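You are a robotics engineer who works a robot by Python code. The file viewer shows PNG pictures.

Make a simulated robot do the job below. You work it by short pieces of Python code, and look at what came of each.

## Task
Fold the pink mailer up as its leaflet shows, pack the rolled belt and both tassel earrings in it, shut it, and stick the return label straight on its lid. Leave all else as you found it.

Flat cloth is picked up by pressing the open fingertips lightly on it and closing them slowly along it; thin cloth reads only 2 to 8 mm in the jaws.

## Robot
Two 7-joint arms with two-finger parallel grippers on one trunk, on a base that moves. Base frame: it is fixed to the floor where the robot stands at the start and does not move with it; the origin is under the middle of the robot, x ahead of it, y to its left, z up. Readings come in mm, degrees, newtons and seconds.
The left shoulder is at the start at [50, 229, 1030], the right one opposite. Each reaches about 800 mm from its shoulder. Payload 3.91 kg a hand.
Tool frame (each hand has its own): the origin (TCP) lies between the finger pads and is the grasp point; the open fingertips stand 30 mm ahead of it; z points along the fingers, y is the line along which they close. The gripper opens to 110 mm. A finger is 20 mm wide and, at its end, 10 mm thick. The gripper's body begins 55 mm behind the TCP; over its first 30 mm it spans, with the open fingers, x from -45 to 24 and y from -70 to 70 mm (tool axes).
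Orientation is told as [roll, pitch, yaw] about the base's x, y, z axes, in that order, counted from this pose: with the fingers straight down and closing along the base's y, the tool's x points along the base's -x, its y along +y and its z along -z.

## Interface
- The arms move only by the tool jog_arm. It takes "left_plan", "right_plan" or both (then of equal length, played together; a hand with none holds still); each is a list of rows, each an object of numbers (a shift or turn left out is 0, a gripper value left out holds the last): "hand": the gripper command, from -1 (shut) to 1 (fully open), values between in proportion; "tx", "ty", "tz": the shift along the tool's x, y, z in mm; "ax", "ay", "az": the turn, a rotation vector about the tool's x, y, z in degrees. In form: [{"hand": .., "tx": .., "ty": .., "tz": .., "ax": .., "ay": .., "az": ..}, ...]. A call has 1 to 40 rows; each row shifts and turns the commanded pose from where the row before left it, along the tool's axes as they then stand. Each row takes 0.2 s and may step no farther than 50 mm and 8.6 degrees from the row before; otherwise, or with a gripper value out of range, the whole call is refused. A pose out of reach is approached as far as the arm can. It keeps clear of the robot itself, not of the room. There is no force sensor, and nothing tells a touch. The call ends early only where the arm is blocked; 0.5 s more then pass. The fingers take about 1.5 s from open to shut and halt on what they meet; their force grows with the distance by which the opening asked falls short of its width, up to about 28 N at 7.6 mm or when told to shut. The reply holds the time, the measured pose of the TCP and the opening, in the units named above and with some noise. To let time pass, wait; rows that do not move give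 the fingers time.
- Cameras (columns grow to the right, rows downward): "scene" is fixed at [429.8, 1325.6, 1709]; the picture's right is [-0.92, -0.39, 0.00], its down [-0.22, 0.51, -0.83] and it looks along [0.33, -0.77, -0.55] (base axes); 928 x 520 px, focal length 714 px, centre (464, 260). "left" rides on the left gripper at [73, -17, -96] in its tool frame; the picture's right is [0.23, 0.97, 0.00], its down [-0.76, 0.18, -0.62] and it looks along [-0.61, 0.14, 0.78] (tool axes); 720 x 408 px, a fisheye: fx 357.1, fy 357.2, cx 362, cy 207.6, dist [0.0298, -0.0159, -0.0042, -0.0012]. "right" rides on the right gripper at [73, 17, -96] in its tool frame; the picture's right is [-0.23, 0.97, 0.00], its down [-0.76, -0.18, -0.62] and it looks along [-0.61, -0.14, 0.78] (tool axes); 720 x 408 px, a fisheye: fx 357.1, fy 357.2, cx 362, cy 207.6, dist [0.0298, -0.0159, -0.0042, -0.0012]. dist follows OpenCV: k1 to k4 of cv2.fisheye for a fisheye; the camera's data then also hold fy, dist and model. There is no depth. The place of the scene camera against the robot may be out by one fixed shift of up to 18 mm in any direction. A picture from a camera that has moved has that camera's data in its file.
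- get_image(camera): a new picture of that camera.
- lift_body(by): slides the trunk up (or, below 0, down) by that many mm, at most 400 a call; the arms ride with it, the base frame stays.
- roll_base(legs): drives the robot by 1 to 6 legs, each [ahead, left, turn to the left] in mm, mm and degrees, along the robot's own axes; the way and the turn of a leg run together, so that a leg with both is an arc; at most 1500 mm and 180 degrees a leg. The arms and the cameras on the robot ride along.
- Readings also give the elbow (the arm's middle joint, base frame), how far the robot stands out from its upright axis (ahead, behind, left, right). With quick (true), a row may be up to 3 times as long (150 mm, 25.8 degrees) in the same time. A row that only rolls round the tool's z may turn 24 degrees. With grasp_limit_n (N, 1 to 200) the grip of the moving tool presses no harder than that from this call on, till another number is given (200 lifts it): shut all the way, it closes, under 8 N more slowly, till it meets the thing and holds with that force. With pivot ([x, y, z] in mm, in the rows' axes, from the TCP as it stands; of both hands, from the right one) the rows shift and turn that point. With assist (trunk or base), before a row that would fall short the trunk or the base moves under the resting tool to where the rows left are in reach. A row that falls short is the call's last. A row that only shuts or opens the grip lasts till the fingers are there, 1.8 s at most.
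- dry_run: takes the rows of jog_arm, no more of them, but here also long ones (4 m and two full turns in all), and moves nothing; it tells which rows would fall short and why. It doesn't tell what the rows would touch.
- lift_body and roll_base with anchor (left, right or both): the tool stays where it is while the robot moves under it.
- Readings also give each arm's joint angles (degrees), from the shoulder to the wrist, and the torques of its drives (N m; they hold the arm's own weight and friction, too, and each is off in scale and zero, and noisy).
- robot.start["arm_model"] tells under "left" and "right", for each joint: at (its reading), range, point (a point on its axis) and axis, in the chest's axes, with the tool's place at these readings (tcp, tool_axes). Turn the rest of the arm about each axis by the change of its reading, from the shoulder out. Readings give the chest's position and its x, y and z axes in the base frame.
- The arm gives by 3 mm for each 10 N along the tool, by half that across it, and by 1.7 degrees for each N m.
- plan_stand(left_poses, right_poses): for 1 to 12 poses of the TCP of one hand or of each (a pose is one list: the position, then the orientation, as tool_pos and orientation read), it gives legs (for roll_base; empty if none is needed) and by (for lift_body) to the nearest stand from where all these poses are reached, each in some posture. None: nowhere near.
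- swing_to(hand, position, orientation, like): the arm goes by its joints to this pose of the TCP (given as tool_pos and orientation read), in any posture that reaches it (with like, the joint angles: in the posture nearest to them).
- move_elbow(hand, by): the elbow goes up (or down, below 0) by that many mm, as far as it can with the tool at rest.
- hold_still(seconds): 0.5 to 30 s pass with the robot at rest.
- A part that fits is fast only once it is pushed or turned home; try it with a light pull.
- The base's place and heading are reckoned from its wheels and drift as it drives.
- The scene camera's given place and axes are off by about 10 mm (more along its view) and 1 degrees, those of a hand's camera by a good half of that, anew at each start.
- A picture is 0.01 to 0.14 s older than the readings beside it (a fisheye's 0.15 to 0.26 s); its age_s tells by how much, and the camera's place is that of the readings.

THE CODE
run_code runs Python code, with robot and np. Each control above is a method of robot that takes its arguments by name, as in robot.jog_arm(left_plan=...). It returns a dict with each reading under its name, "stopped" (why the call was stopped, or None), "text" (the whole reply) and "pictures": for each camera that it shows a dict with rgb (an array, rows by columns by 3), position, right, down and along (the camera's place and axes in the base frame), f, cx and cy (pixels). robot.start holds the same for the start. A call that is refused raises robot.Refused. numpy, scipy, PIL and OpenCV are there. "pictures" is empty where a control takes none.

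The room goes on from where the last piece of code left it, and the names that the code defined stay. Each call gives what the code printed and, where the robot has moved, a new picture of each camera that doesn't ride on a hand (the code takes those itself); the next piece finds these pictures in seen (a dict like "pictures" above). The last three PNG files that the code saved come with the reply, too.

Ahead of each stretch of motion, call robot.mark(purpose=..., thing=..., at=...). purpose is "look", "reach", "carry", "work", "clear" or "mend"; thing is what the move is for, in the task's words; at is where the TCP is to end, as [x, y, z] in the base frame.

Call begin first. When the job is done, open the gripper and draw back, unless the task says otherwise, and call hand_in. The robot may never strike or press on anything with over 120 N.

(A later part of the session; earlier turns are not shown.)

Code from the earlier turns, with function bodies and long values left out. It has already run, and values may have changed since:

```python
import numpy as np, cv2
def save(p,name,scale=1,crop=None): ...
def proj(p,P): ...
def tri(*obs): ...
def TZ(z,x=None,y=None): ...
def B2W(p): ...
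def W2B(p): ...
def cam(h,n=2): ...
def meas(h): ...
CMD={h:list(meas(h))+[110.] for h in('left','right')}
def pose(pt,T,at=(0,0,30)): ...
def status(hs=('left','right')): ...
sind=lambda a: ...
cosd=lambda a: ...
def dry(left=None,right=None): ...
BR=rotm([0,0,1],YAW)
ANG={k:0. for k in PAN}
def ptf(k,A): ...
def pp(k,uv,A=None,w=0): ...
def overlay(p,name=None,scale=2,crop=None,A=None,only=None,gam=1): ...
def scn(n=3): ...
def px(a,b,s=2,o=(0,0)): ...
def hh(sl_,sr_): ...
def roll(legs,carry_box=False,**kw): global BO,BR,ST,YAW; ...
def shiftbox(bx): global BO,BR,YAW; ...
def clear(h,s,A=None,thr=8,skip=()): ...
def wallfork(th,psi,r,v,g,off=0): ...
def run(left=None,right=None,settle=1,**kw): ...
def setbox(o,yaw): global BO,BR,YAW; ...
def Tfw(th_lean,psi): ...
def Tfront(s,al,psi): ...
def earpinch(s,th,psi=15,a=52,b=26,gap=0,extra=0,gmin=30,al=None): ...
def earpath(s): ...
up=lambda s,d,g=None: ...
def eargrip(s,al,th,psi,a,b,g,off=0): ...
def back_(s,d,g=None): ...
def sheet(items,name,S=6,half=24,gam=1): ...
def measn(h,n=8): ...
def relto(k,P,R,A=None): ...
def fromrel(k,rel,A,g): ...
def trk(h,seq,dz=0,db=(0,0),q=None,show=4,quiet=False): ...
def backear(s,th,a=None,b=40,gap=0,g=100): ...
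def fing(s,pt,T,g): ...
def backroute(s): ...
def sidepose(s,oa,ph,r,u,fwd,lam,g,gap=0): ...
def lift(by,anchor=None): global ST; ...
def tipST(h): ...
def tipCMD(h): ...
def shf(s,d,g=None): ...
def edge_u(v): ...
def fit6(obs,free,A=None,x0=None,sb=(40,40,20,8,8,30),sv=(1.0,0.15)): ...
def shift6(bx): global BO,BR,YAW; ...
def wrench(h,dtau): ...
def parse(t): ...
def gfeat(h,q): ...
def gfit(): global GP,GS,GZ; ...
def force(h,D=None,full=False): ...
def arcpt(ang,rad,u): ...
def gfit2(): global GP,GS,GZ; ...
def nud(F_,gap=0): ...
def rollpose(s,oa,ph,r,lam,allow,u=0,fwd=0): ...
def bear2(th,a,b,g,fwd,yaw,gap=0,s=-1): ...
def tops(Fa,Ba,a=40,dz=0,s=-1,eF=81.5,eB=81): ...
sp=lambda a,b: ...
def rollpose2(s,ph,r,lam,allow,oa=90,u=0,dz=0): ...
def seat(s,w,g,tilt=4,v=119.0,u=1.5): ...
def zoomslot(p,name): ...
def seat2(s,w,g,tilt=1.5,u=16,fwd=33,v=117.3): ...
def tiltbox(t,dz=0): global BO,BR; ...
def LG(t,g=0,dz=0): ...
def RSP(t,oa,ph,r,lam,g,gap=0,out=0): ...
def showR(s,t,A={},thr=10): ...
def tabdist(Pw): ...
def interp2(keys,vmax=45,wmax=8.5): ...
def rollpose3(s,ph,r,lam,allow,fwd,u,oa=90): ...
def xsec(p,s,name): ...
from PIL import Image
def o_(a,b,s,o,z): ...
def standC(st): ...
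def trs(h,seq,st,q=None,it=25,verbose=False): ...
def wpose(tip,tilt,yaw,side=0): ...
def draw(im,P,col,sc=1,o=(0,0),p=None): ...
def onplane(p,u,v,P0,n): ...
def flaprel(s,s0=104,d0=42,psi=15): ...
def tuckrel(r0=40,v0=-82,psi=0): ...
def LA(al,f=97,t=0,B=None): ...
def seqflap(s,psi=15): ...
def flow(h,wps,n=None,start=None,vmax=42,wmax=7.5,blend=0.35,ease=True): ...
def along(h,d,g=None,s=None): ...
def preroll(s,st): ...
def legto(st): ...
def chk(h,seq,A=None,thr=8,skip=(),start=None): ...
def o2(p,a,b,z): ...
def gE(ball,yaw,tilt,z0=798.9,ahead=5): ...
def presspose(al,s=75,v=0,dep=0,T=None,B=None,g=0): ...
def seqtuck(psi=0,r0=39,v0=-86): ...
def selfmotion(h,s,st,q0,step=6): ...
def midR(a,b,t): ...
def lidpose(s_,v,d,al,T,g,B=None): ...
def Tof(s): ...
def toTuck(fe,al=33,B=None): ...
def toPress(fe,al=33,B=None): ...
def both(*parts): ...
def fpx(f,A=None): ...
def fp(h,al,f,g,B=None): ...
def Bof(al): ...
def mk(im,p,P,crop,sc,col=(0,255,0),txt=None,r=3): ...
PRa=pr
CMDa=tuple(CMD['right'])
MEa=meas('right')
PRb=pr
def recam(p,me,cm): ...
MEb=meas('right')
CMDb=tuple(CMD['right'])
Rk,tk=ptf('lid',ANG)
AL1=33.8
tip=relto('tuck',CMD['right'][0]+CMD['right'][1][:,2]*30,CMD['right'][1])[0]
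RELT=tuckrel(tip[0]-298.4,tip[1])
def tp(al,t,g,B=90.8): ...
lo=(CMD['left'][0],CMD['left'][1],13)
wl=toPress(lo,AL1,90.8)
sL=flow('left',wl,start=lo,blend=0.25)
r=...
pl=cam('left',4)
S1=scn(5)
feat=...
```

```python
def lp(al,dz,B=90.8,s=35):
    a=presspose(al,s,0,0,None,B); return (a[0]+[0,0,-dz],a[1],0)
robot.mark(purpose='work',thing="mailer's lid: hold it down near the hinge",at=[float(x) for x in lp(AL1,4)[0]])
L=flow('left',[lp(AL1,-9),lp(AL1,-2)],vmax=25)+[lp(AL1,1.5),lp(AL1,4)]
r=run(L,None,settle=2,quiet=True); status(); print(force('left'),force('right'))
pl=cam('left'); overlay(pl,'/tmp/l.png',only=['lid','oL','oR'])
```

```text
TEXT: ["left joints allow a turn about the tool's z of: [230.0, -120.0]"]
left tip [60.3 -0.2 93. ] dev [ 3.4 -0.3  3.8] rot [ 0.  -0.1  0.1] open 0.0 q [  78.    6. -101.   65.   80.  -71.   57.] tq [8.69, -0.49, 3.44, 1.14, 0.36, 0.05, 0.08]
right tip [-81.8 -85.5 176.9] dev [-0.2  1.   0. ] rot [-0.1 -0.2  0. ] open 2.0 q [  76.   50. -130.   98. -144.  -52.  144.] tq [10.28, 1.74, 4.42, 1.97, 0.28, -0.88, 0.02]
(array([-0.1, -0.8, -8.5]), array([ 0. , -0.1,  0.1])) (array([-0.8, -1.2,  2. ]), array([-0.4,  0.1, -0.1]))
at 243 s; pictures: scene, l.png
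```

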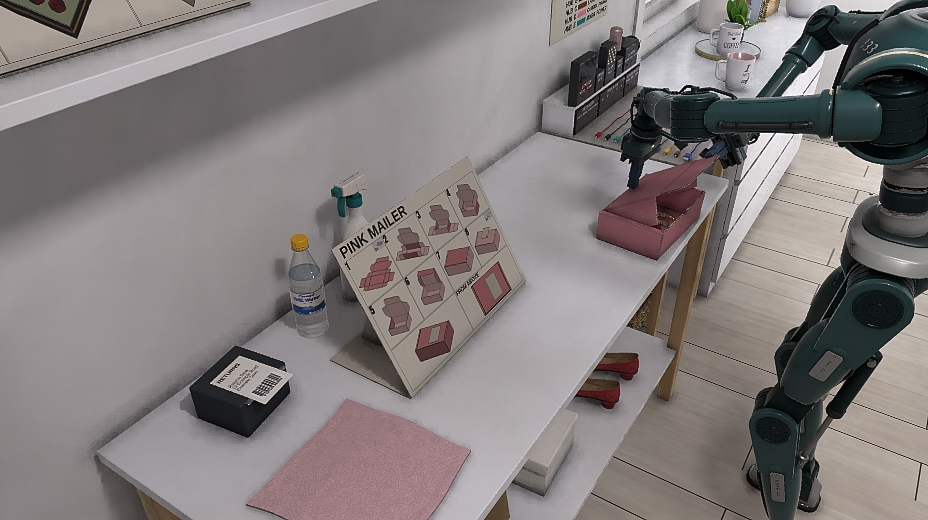

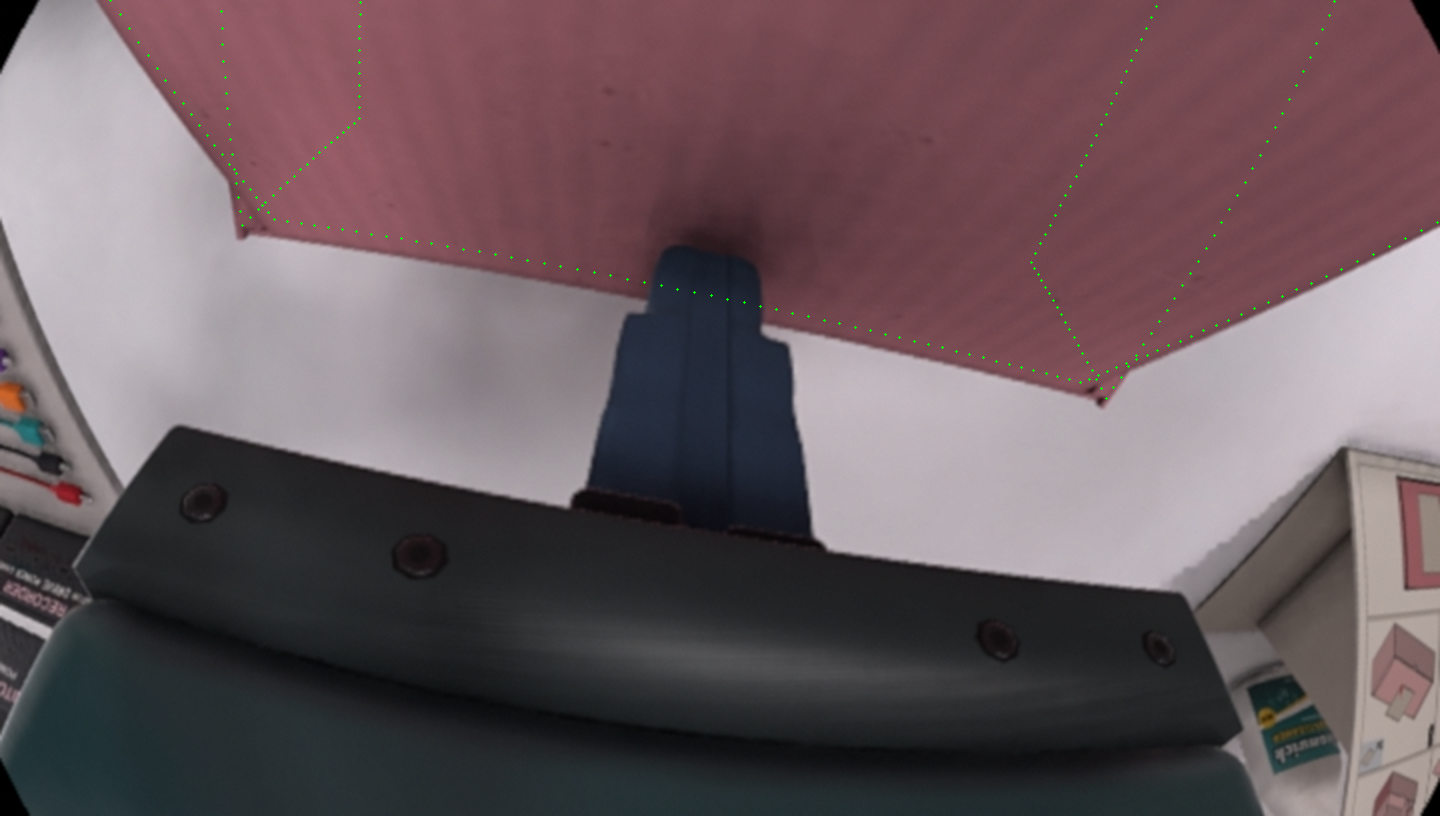

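```python
robot.mark(purpose='work',thing="front tuck of the mailer's lid: fold in",at=[float(x) for x in tp(29,99,0)[0]])
ts=[4,12,20,28,36,44,52,60,66]
r=run(None,[tp(AL1,t,0) for t in ts],settle=2,quiet=True); status(); print(force('left'),force('right'))
A={**ANG,**LA(AL1,90,66,90.8)}
pl=cam('left'); pr=cam('right'); overlay(pl,'/tmp/l.png',A=A,only=['lid','oL','oR']); overlay(pr,'/tmp/r.png',A=A,only=['lid','tuck','F','fR','oR','iR']); S1=scn(); overlay(S1,'/tmp/a.png',6,(565,110,745,290),A=A,only=['base','lid','tuck','oL','F'])
```

```text
TEXT: ["right joints allow a turn about the tool's z of: [100.0, -260.0]"]
left tip [60.8 -0.2 93. ] dev [ 3.9 -0.2  3.7] rot [ 0.1 -0.2  0.1] open 0.0 q [  78.    6. -101.   65.   79.  -71.   57.] tq [8.48, -0.4, 3.51, 1.24, 0.53, -0.01, 0.06]
right tip [-82.4 -85.2 135. ] dev [-0.2  1.3  0.9] rot [ 0.1  0.2 -0. ] open 2.2 q [  62.   49. -118.   89. -152.  -53.   82.] tq [11.59, 1.47, 5.9, 2.18, 0.72, -1.13, -0.31]
(array([-0.6, -0.5, -8.4]), array([-0.1,  0. ,  0. ])) (array([2. , 1.8, 2.7]), array([-0. , -0.3, -0. ]))
at 245 s; pictures: scene, l.png, r.png, a.png
```

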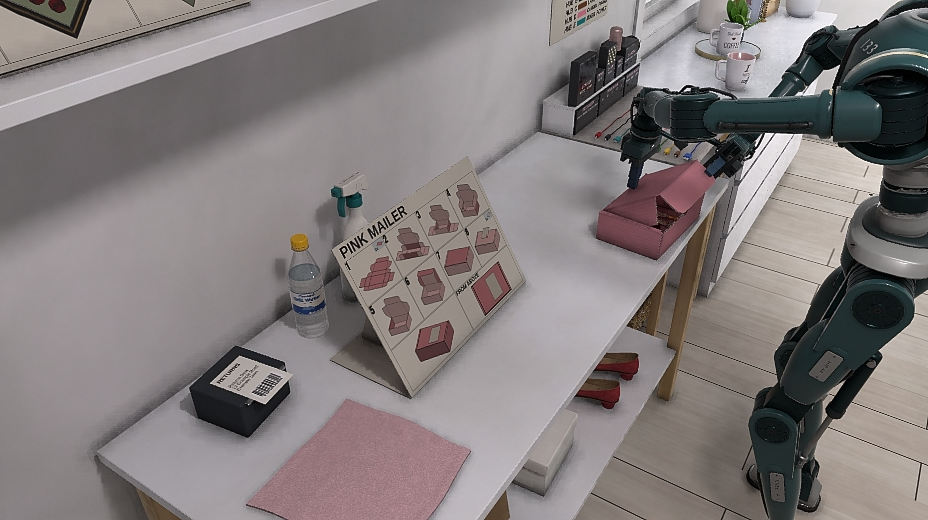

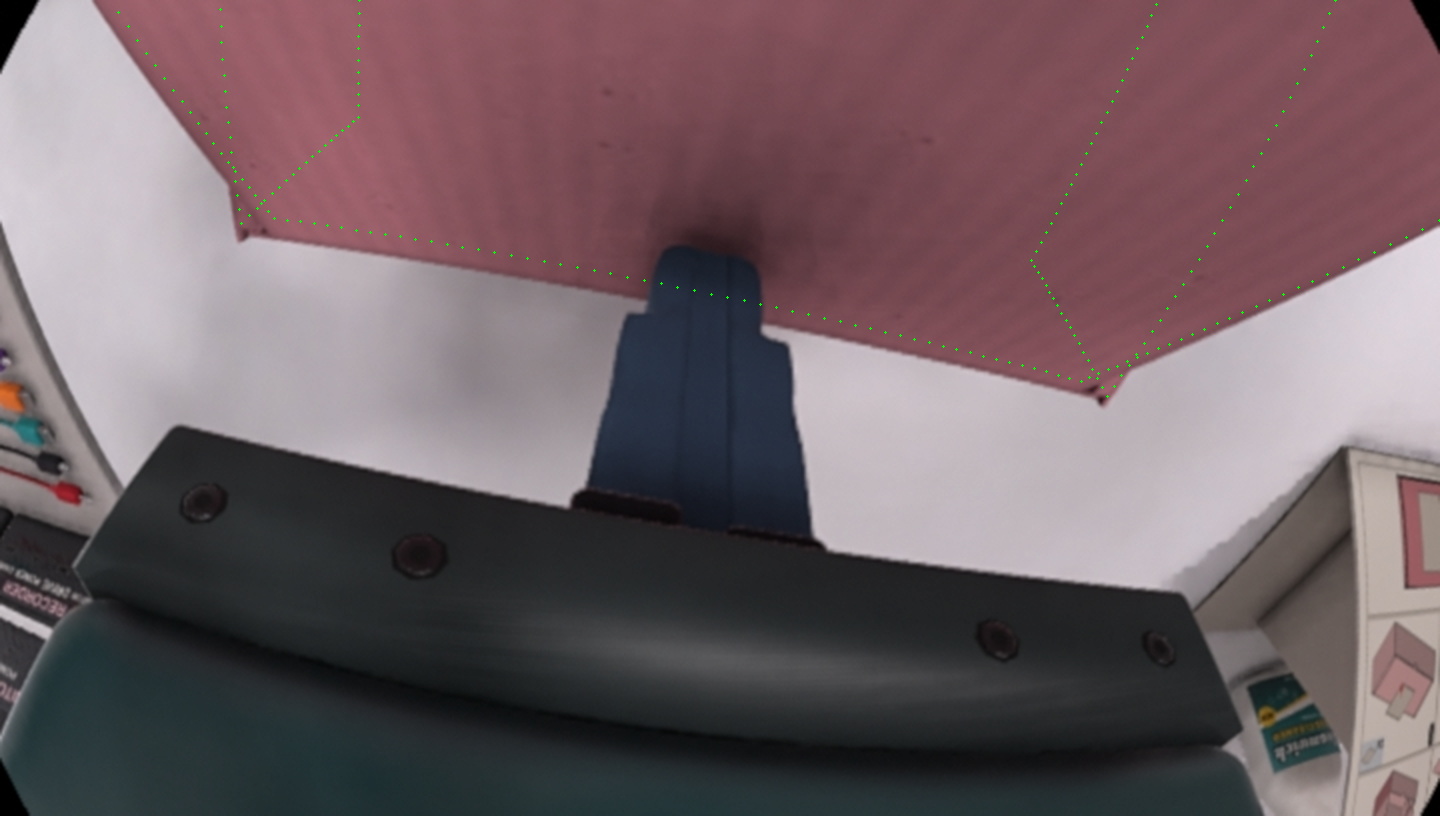

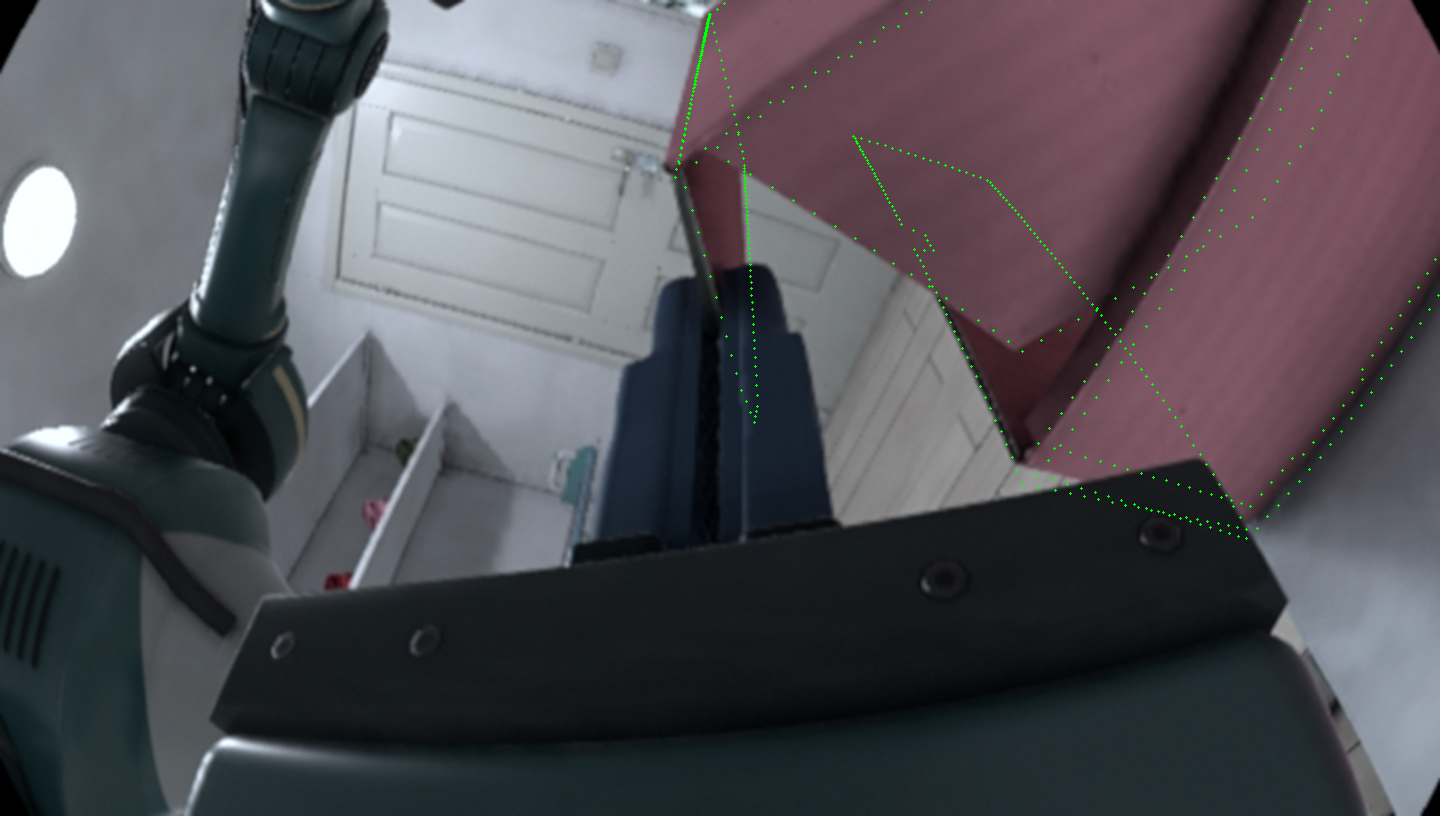

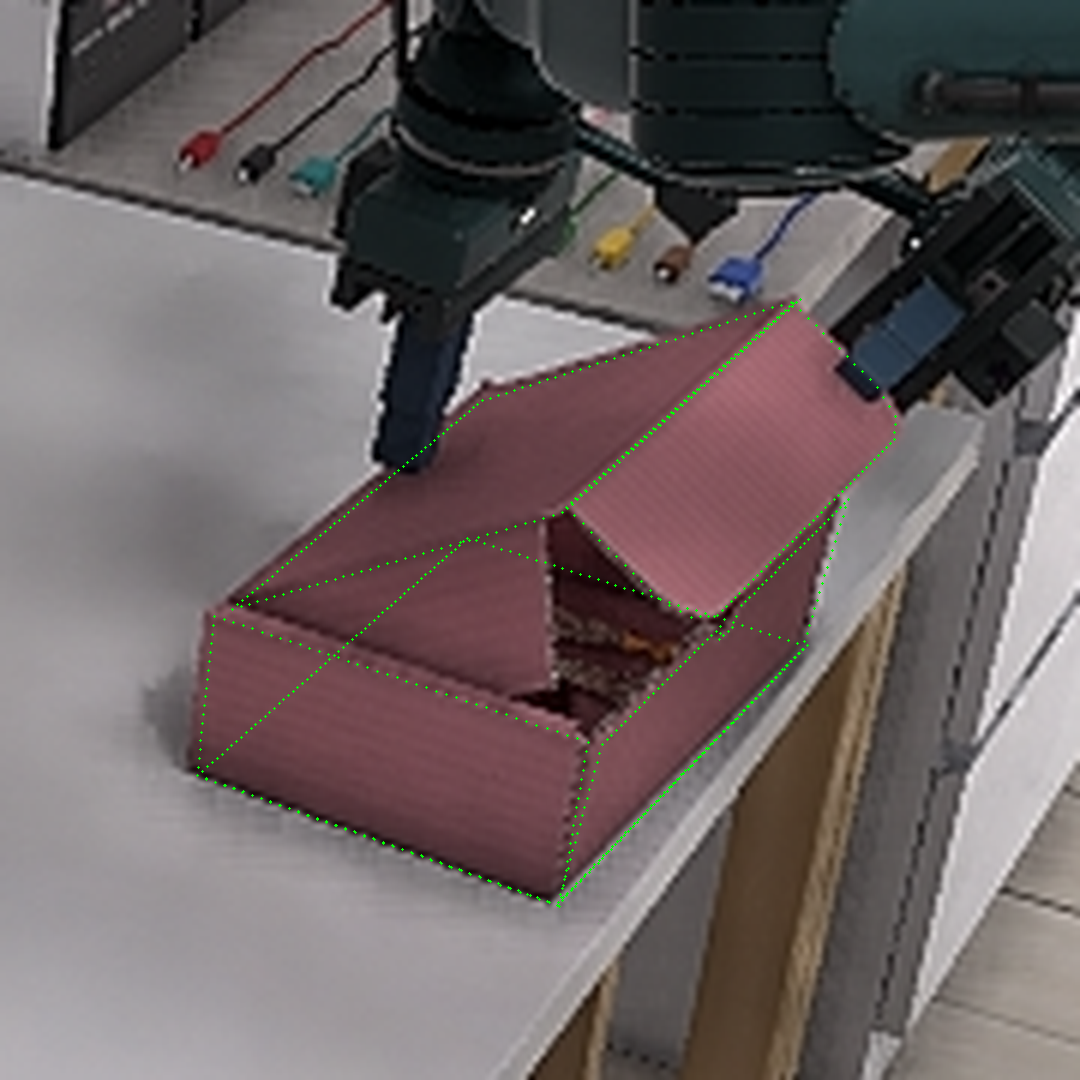

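```python
PL6=pl
K=[(33.8,72,90.8,4.5),(33.5,80,90.8,5.2),(33,87,90.3,5.5),(32,93,89.5,5.5),(31,96,88.6,5.5),(30,97.5,87.8,5.5)]
L=[lp(a,dz,B) for a,t,B,dz in K]; R_=[tp(a,t,0,B) for a,t,B,dz in K]
r=run(L,R_,settle=2,quiet=True); status(); print(force('left'),force('right'))
A={**ANG,**LA(30,90,97.5,87.8)}
pl=cam('left'); pr=cam('right',3); overlay(pl,'/tmp/l.png',A=A,only=['lid','oL','oR']); overlay(pr,'/tmp/r.png',A=A,only=['lid','tuck','F','fR','oR','iR']); S1=scn(); save(S1,'/tmp/a.png',10,(590,150,730,265))
```

```text
TEXT: ["left joints allow a turn about the tool's z of: [220.0, -120.0]", "right joints allow a turn about the tool's z of: [130.0, -220.0]"]
left tip [62.6  0.6 91.1] dev [3.2 0.6 5.4] rot [ 0.  -0.2  0.1] open 0.0 q [  78.    6. -101.   64.   80.  -71.   57.] tq [8.72, 0.65, 3.49, 0.99, 0.22, 0.09, 0.02]
right tip [-65.4 -86.1 111.8] dev [-0.   0.4  1.6] rot [ 0.1 -0.2  0.1] open 2.0 q [  59.   45. -116.   81. -153.  -56.   48.] tq [11.11, 1.59, 5.28, 1.07, 0.87, -0.18, -0.1]
(array([-0.1,  0.9, -8.4]), array([-0.3, -0.2, -0. ])) (array([ 3.4,  3. , -0.7]), array([-0.1, -0.1, -0.1]))
at 247 s; pictures: scene, l.png, r.png, a.png
```

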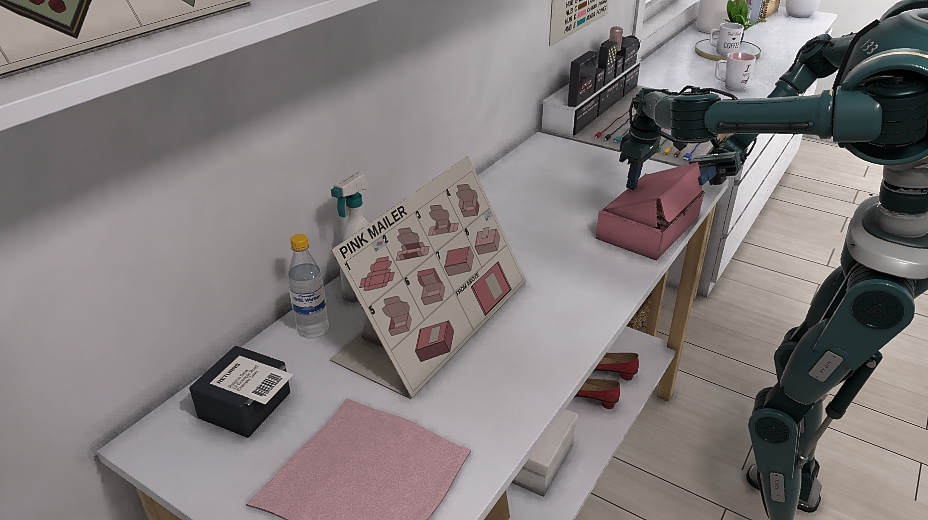

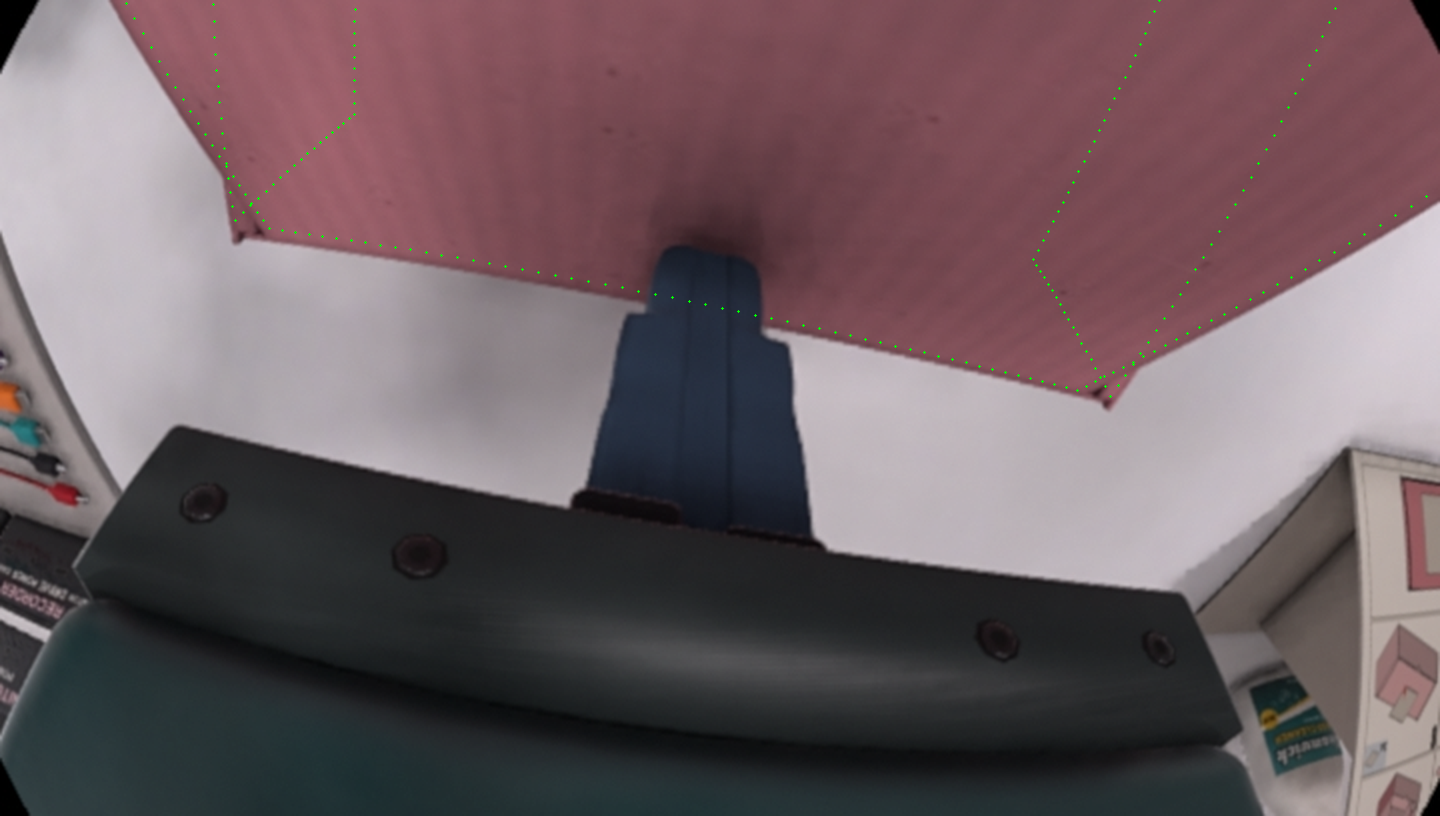

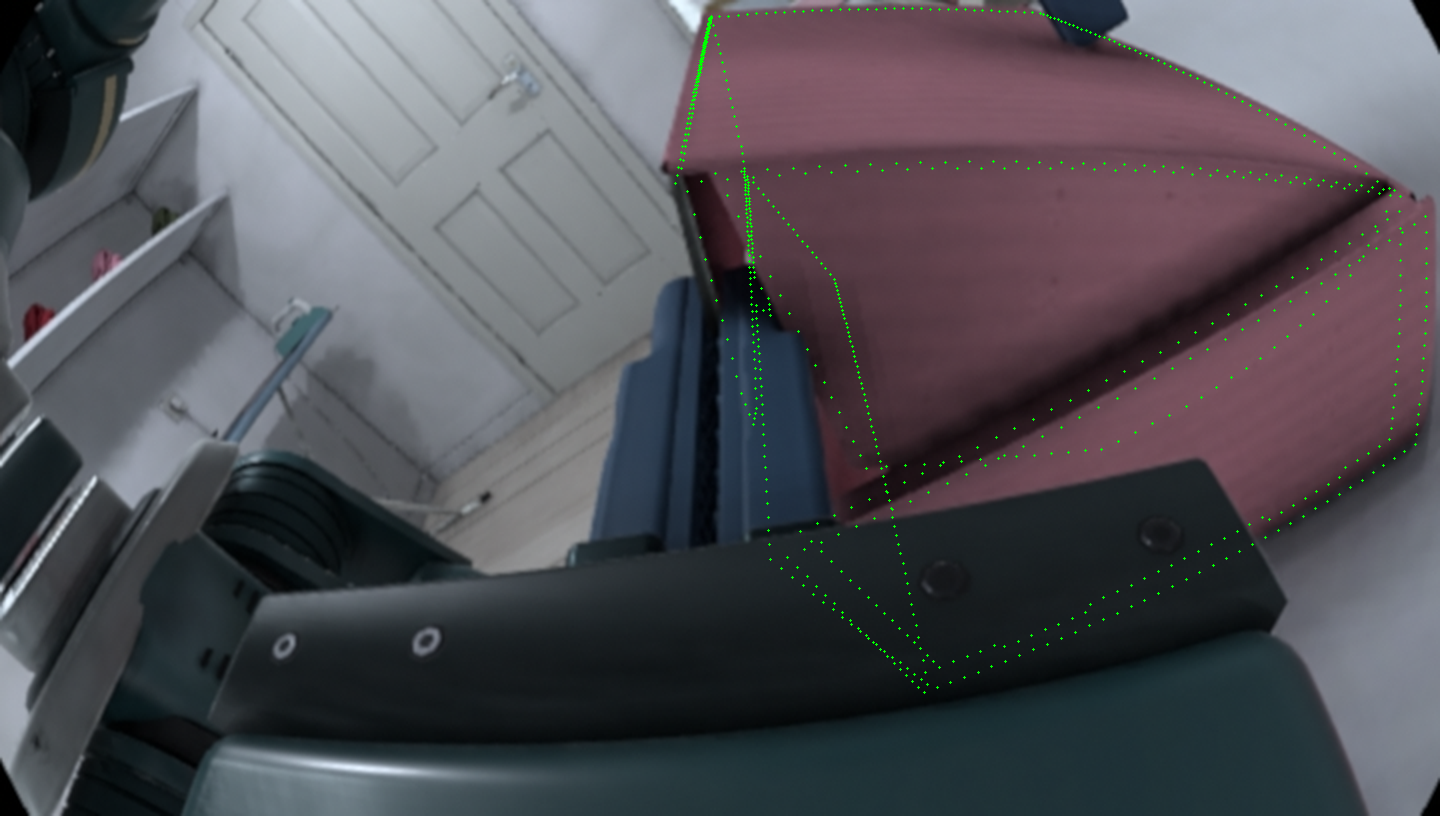

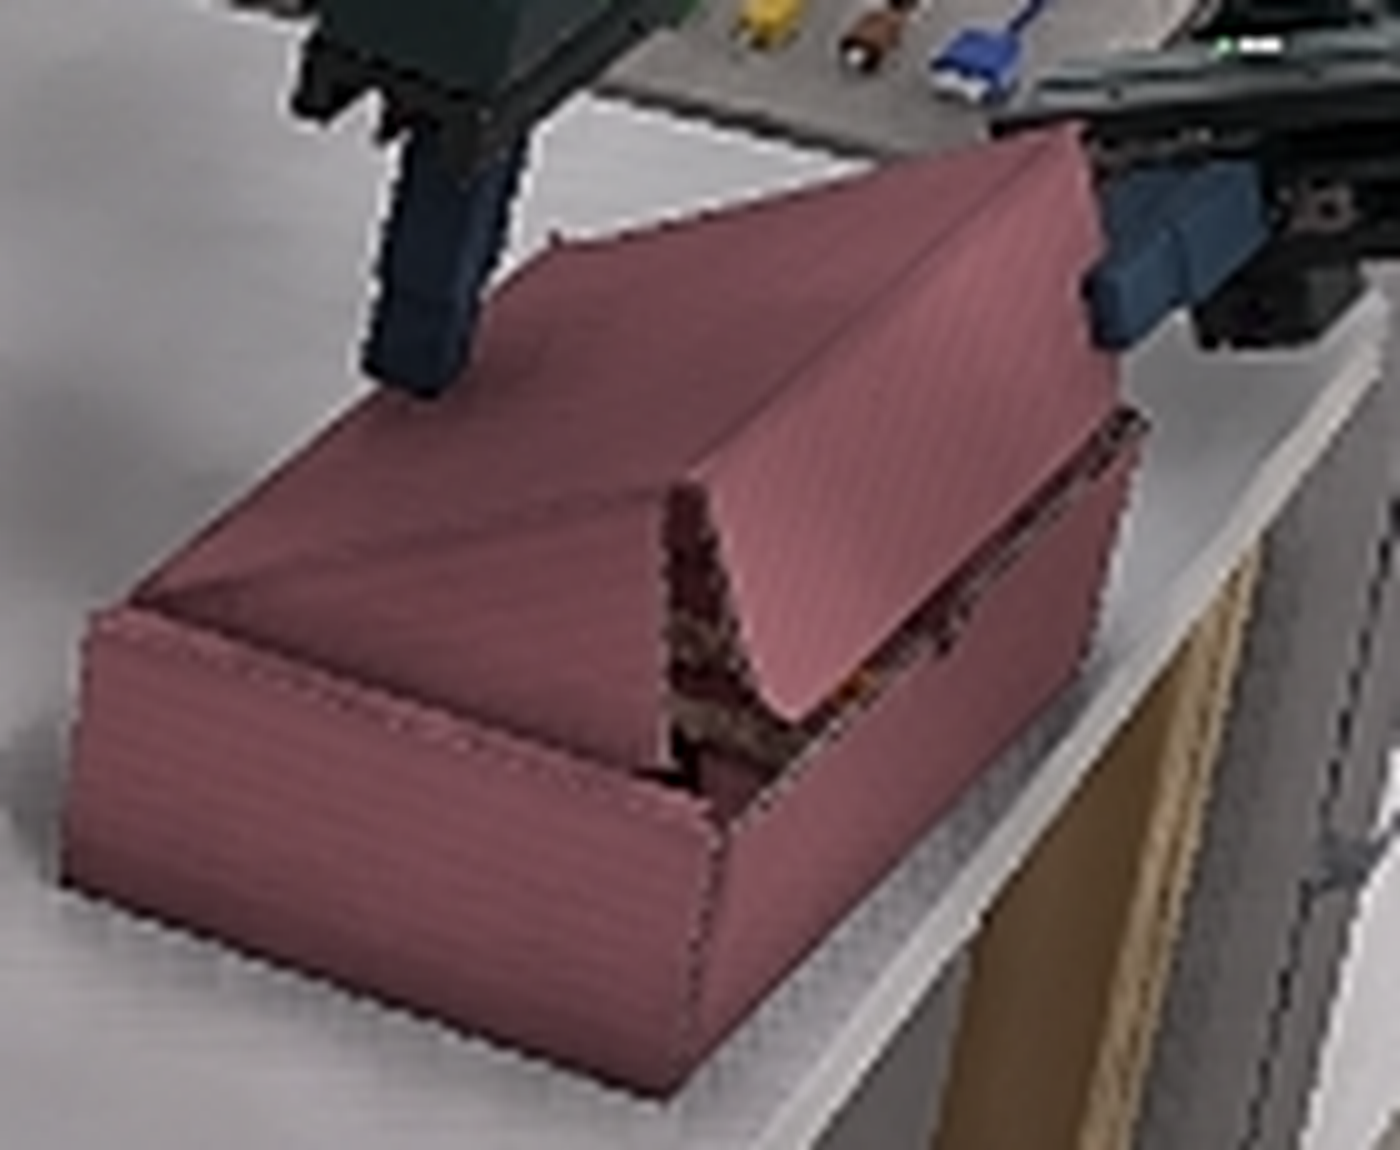

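```python
S1=scn(12); ANG.update(LA(30,90,97.5,87.8))
from scipy.ndimage import map_coordinates
def prof(p,u0,w0,vs,rng=np.arange(-16,16.1,0.5),ax=(1,0,0)):
    out=[]
    for d in rng:
        P=B2W(np.array([[u0,v,w0] for v in vs])+np.array(ax)*d); q=proj(p,P)
        out.append([map_coordinates(p['rgb'][...,c].astype(float),[q[:,1],q[:,0]],order=1).mean() for c in range(3)])
    return rng,np.array(out)
import matplotlib; matplotlib.use('Agg'); import matplotlib.pyplot as plt
def gapplot(p,name):
    fig,axs=plt.subplots(2,1,figsize=(11,9))
    for vs,ls in((np.arange(18,80,1.),'-'),(np.arange(-80,-18,1.),'--')):
        x,y=prof(p,-76,72.5,vs,np.arange(-14,22,0.25))
        for c,col in enumerate('rgb'): axs[0].plot(x-76,y[:,c],col+ls)
    axs[0].grid(); axs[0].set_xticks(range(-90,-53,2))
    us=np.arange(-100,-50,0.2); vs=np.arange(130,-130,-0.2); U,V=np.meshgrid(us,vs,indexing='ij'); q=proj(p,B2W(np.stack([U,V,U*0+72.5],-1))).astype(np.float32)
    axs[1].imshow(cv2.remap(p['rgb'],q[...,0],q[...,1],cv2.INTER_CUBIC),extent=(130,-130,-100,-50),origin='lower',aspect=2.2); fig.tight_layout(); fig.savefig(name); plt.close(fig)
gapplot(S1,'/tmp/a.png')
def seenu(P,p=None):
    o=W2B((p or S1)['position']); return o[0]+(P[0]-o[0])*(72.5-o[2])/(P[2]-o[2])
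for k,uv,w in(('tuck',(364,0),-1.8),('tuck',(364,0),0.2),('F',(-149,30),0.2),('F',(-149,30),-1.8)): P=pp(k,uv,None,w); print(k,w,P,seenu(P))
```

```text
Traceback (most recent call last):
  File "code174", line 9, in <module>
    import matplotlib; matplotlib.use('Agg'); import matplotlib.pyplot as plt
    ^^^^^^^^^^^^^^^^^
ModuleNotFoundError: No module named 'matplotlib'
at 247 s; pictures: none, as the robot has not moved
```

```python
def gapplot(p,name):
    im=np.full((900,1200,3),255,np.uint8); X=lambda u:int((u+92)*30)
    for u in range(-92,-52,2): cv2.line(im,(X(u),0),(X(u),480),(220,220,220),1); cv2.putText(im,str(u),(X(u)-14,495),0,0.45,(0,0,0),1)
    for vs,th in((np.arange(18,80,1.),2),(np.arange(-80,-18,1.),1)):
        x,y=prof(p,-76,72.5,vs,np.arange(-16,24,0.25))
        for c,col in enumerate([(255,0,0),(0,160,0),(0,0,255)]): cv2.polylines(im,[np.array([[X(a-76),int(480-2.8*b)] for a,b in zip(x,y[:,c])],np.int32)],False,col,th)
    us=np.linspace(-50,-100,380); vs=np.linspace(130,-130,1200); U,V=np.meshgrid(us,vs,indexing='ij'); q=proj(p,B2W(np.stack([U,V,U*0+72.5],-1))).astype(np.float32)
    im[520:]=cv2.remap(p['rgb'],q[...,0],q[...,1],cv2.INTER_CUBIC); Image.fromarray(im).save(name)
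gapplot(S1,'/tmp/a.png')
def seenu(P,p=None):
    o=W2B((p or S1)['position']); return o[0]+(P[0]-o[0])*(72.5-o[2])/(P[2]-o[2])
for k,uv,w in(('tuck',(364,0),-1.8),('tuck',(364,0),0.2),('F',(-149,30),0.2),('F',(-149,30),-1.8)): P=pp(k,uv,None,w); print(k,w,P,seenu(P))
```

```text
tuck -1.8 [-76.3   0.   86.3] -68.36363300598066
tuck 0.2 [-74.5   0.   85.6] -66.9340762818947
F 0.2 [-81.3  30.   71.7] -81.68707494994698
F -1.8 [-83.3  30.   71.6] -83.769753929991
at 247 s; pictures: a.png
```

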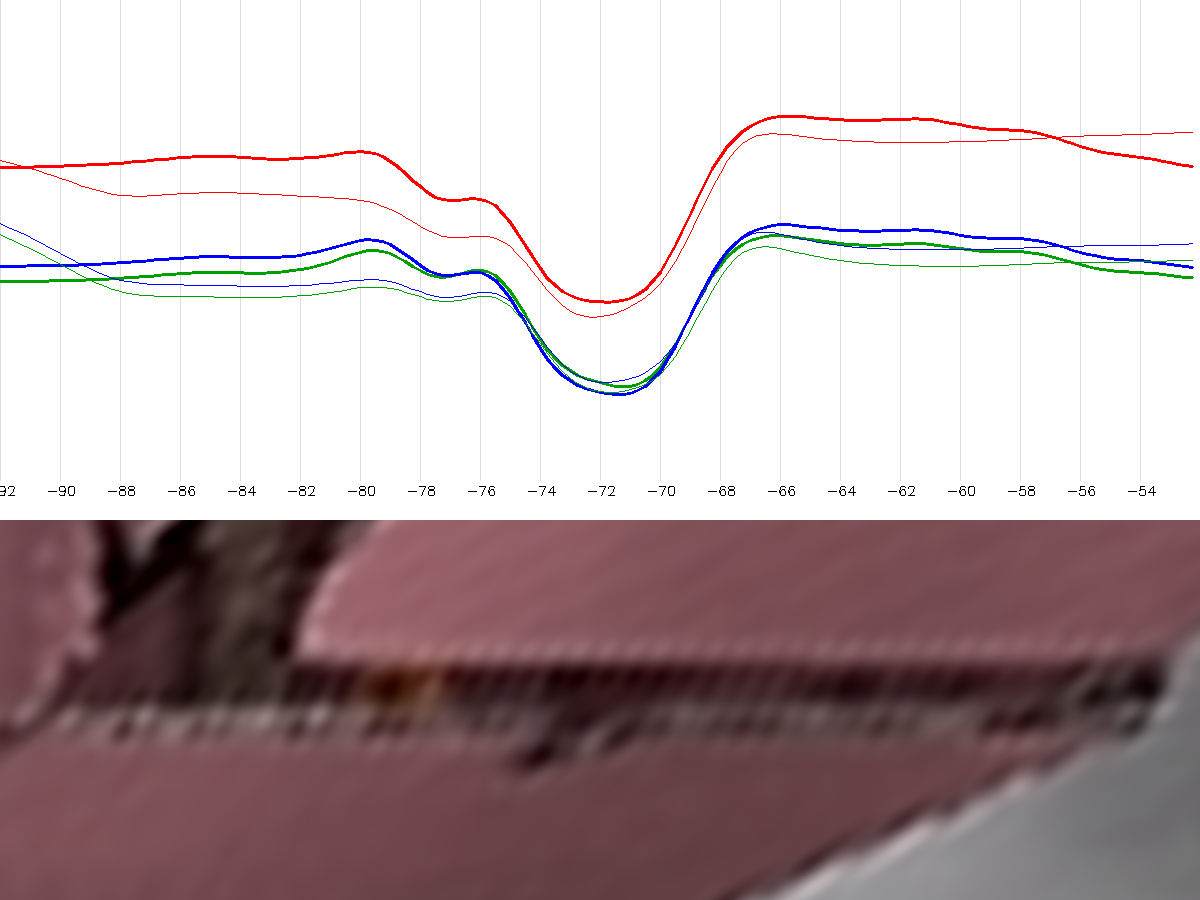

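```python
BB=87.8
def Tpush(th=70,p=10): return TZ([sind(th)*cosd(p),cosd(th)*cosd(p),-sind(p)],x=[0,0,1])
TP=Tpush(); corner=max([np.array([-10,y,30.]) for y in(-10,10)],key=lambda c:(TP@c)[0]); print(corner)
def pushp(al,ph,gap=0,r=40,v=-28,B=None,g=0,T=None):
    A={**ANG,**LA(al,90,ph,BB if B is None else B)}; return (*pose(pp('tuck',(298.4+r,v),A,-1.8-gap),TP if T is None else T,at=corner),g)
def shifted(s,d,g): return (s[0]+s[1]@np.array(d,float),s[1],g)
a=tp(32,78,0,BB); print('outer side is tool y sign',np.sign(a[1][:,1]@(BR@[-1,0,0])))
sy=np.sign(a[1][:,1]@(BR@[-1,0,0]))
unroll=[tp(30.7,92,0,BB),tp(31.4,84,0,BB),tp(32,76,0,BB),tp(32,68,0,BB),tp(32,62,0,BB)]
rel=shifted(tp(32,60,0,BB),(0,sy*4,0),18)
out=shifted(rel,(0,sy*2,-32),18)
pre=pushp(32,50,14)
m1=(*pose(pp('tuck',(298.4+36,-112),{**ANG,**LA(32,90,50,BB)},-30),BR.T@midR(out[1],pre[1],0.4)),4)
sR=flow('right',[out,m1,pre],start=rel,blend=0.25); print(len(sR))
A50=LA(32,90,50,BB); chk('right',sR,A50,9,start=rel); print(min(hh(CMD['left'],b) for b in sR))
PK=[(32,50),(32,65),(32,80),(32,95),(31,107),(25,107),(20,103),(17.5,100)]
for al,ph in PK: print(al,ph,clear('right',pushp(al,ph),LA(al,90,ph,BB),10,('tuck',)),hh(lp(al,4,BB),pushp(al,ph)))
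dry(None,unroll+[rel]+sR+[pushp(al,ph) for al,ph in PK])
```

```text
[-10.  10.  30.]
outer side is tool y sign -1.0
14
right -0.5 f-/tuck 4, f+/tuck 8
right 0 f-/tuck 7, f+/tuck 8
42
32 50  50
32 65  55
32 80  60
32 95  63
31 107  67
25 107  78
20 103  88
17.5 100 f-/F 6, f+/F 6 93
every row is in reach
at 247 s; pictures: scene
```

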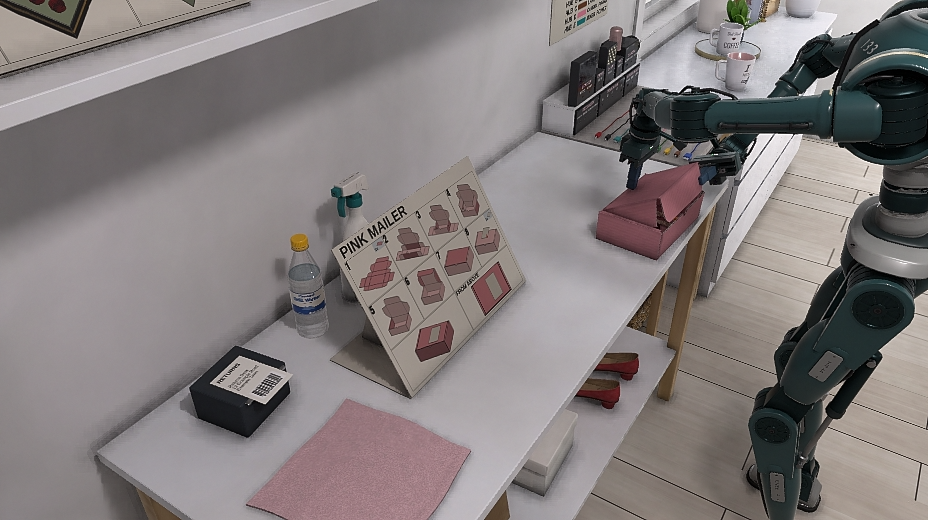

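```python
robot.mark(purpose='reach',thing="outer face of the lid's front tuck",at=[float(x) for x in pre[0]])
L=[lp(30.7,5,BB),lp(31.4,4.3,BB),lp(32,3.7,BB),lp(32,3.2,BB),lp(32,3,BB)]
r=run(L+[L[-1]],unroll+[rel],settle=1,quiet=True); print(r['right_gripper_width'],force('left'),force('right'))
S1=scn(); save(S1,'/tmp/b.png',6,(590,140,740,265))
if r['right_gripper_width']>10:
    r=run(None,sR,settle=2,quiet=True); status(); print(force('left'),force('right'))
    A={**ANG,**A50}
    pl=cam('left'); pr=cam('right',3); overlay(pr,'/tmp/r.png',A=A,only=['lid','tuck','F','oR','oL']); S1=scn(); overlay(S1,'/tmp/a.png',8,(590,140,740,265),A=A,only=['base','lid','tuck','oL','F'])
```

```text
Traceback (most recent call last):
  File "code177", line 3, in <module>
    r=run(L+[L[-1]],unroll+[rel],settle=1,quiet=True); print(r['right_gripper_width'],force('left'),force('right'))
  File "code50", line 6, in run
    return _run(f(g(left)),f(g(right)),**kw)
  File "code11", line 42, in run
    r=robot.jog_arm(**{h+'_plan':torows(h,s[i:i+40]) for h,s in seqs.items()},**kw); ST=r; LOG.append(r['text'])
Refused: row 2 steps farther than a row can; nothing moved
at 247 s; pictures: scene
```

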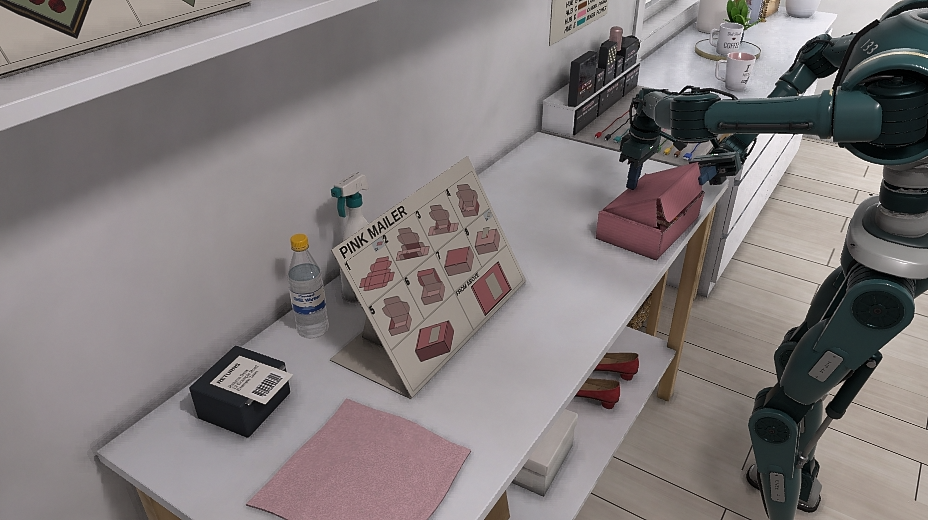

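```python
unroll=[tp(30.6,91.5,0,BB),tp(31.2,84,0,BB),tp(31.7,76.5,0,BB),tp(32,69,0,BB),tp(32,62,0,BB)]
L=[lp(30.6,5,BB),lp(31.2,4.3,BB),lp(31.7,3.7,BB),lp(32,3.2,BB),lp(32,3,BB)]
r=run(L+[L[-1]],unroll+[rel],settle=1,quiet=True); print(r['right_gripper_width'],force('left'),force('right'))
S1=scn(); save(S1,'/tmp/b.png',6,(590,140,740,265))
if r['right_gripper_width']>10:
    r=run(None,sR,settle=2,quiet=True); status(); print(force('left'),force('right'))
    A={**ANG,**A50}
    pl=cam('left'); pr=cam('right',3); overlay(pr,'/tmp/r.png',A=A,only=['lid','tuck','F','oR','oL']); S1=scn(); overlay(S1,'/tmp/a.png',8,(590,140,740,265),A=A,only=['base','lid','tuck','oL','F'])
```

```text
TEXT: ["left joints allow a turn about the tool's z of: [220.0, -120.0]", "right joints allow a turn about the tool's z of: [100.0, -260.0]"]
17.6 (array([-1. , -1.1, -2.3]), array([-0.,  0.,  0.])) (array([-0.3, -0.8,  0.8]), array([-0.1,  0. ,  0.1]))
TEXT: ["right joints allow a turn about the tool's z of: [150.0, -130.0]"]
left tip [62.   1.  90.6] dev [2.  0.9 1.4] rot [ 0.2 -0.1  0.1] open 0.0 q [  78.    6. -101.   64.   80.  -71.   57.] tq [11.02, -0.86, 4.95, 1.56, 0.53, 0.06, 0.07]
right tip [-89.3 -16.3 163. ] dev [2.8 1.7 0.3] rot [-0.2  0.3  0. ] open 0.0 q [ 32.  28. -98. 120. -52. -82. -90.] tq [6.8, 0.01, 3.26, 4.81, -0.96, 0.07, 0.02]
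(array([-1.2, -0.6, -2.3]), array([-0.1, -0. ,  0. ])) (array([ 1.3, -1.3,  0.4]), array([ 0.1, -0. ,  0.4]))
at 252 s; pictures: scene, b.png, r.png, a.png
```

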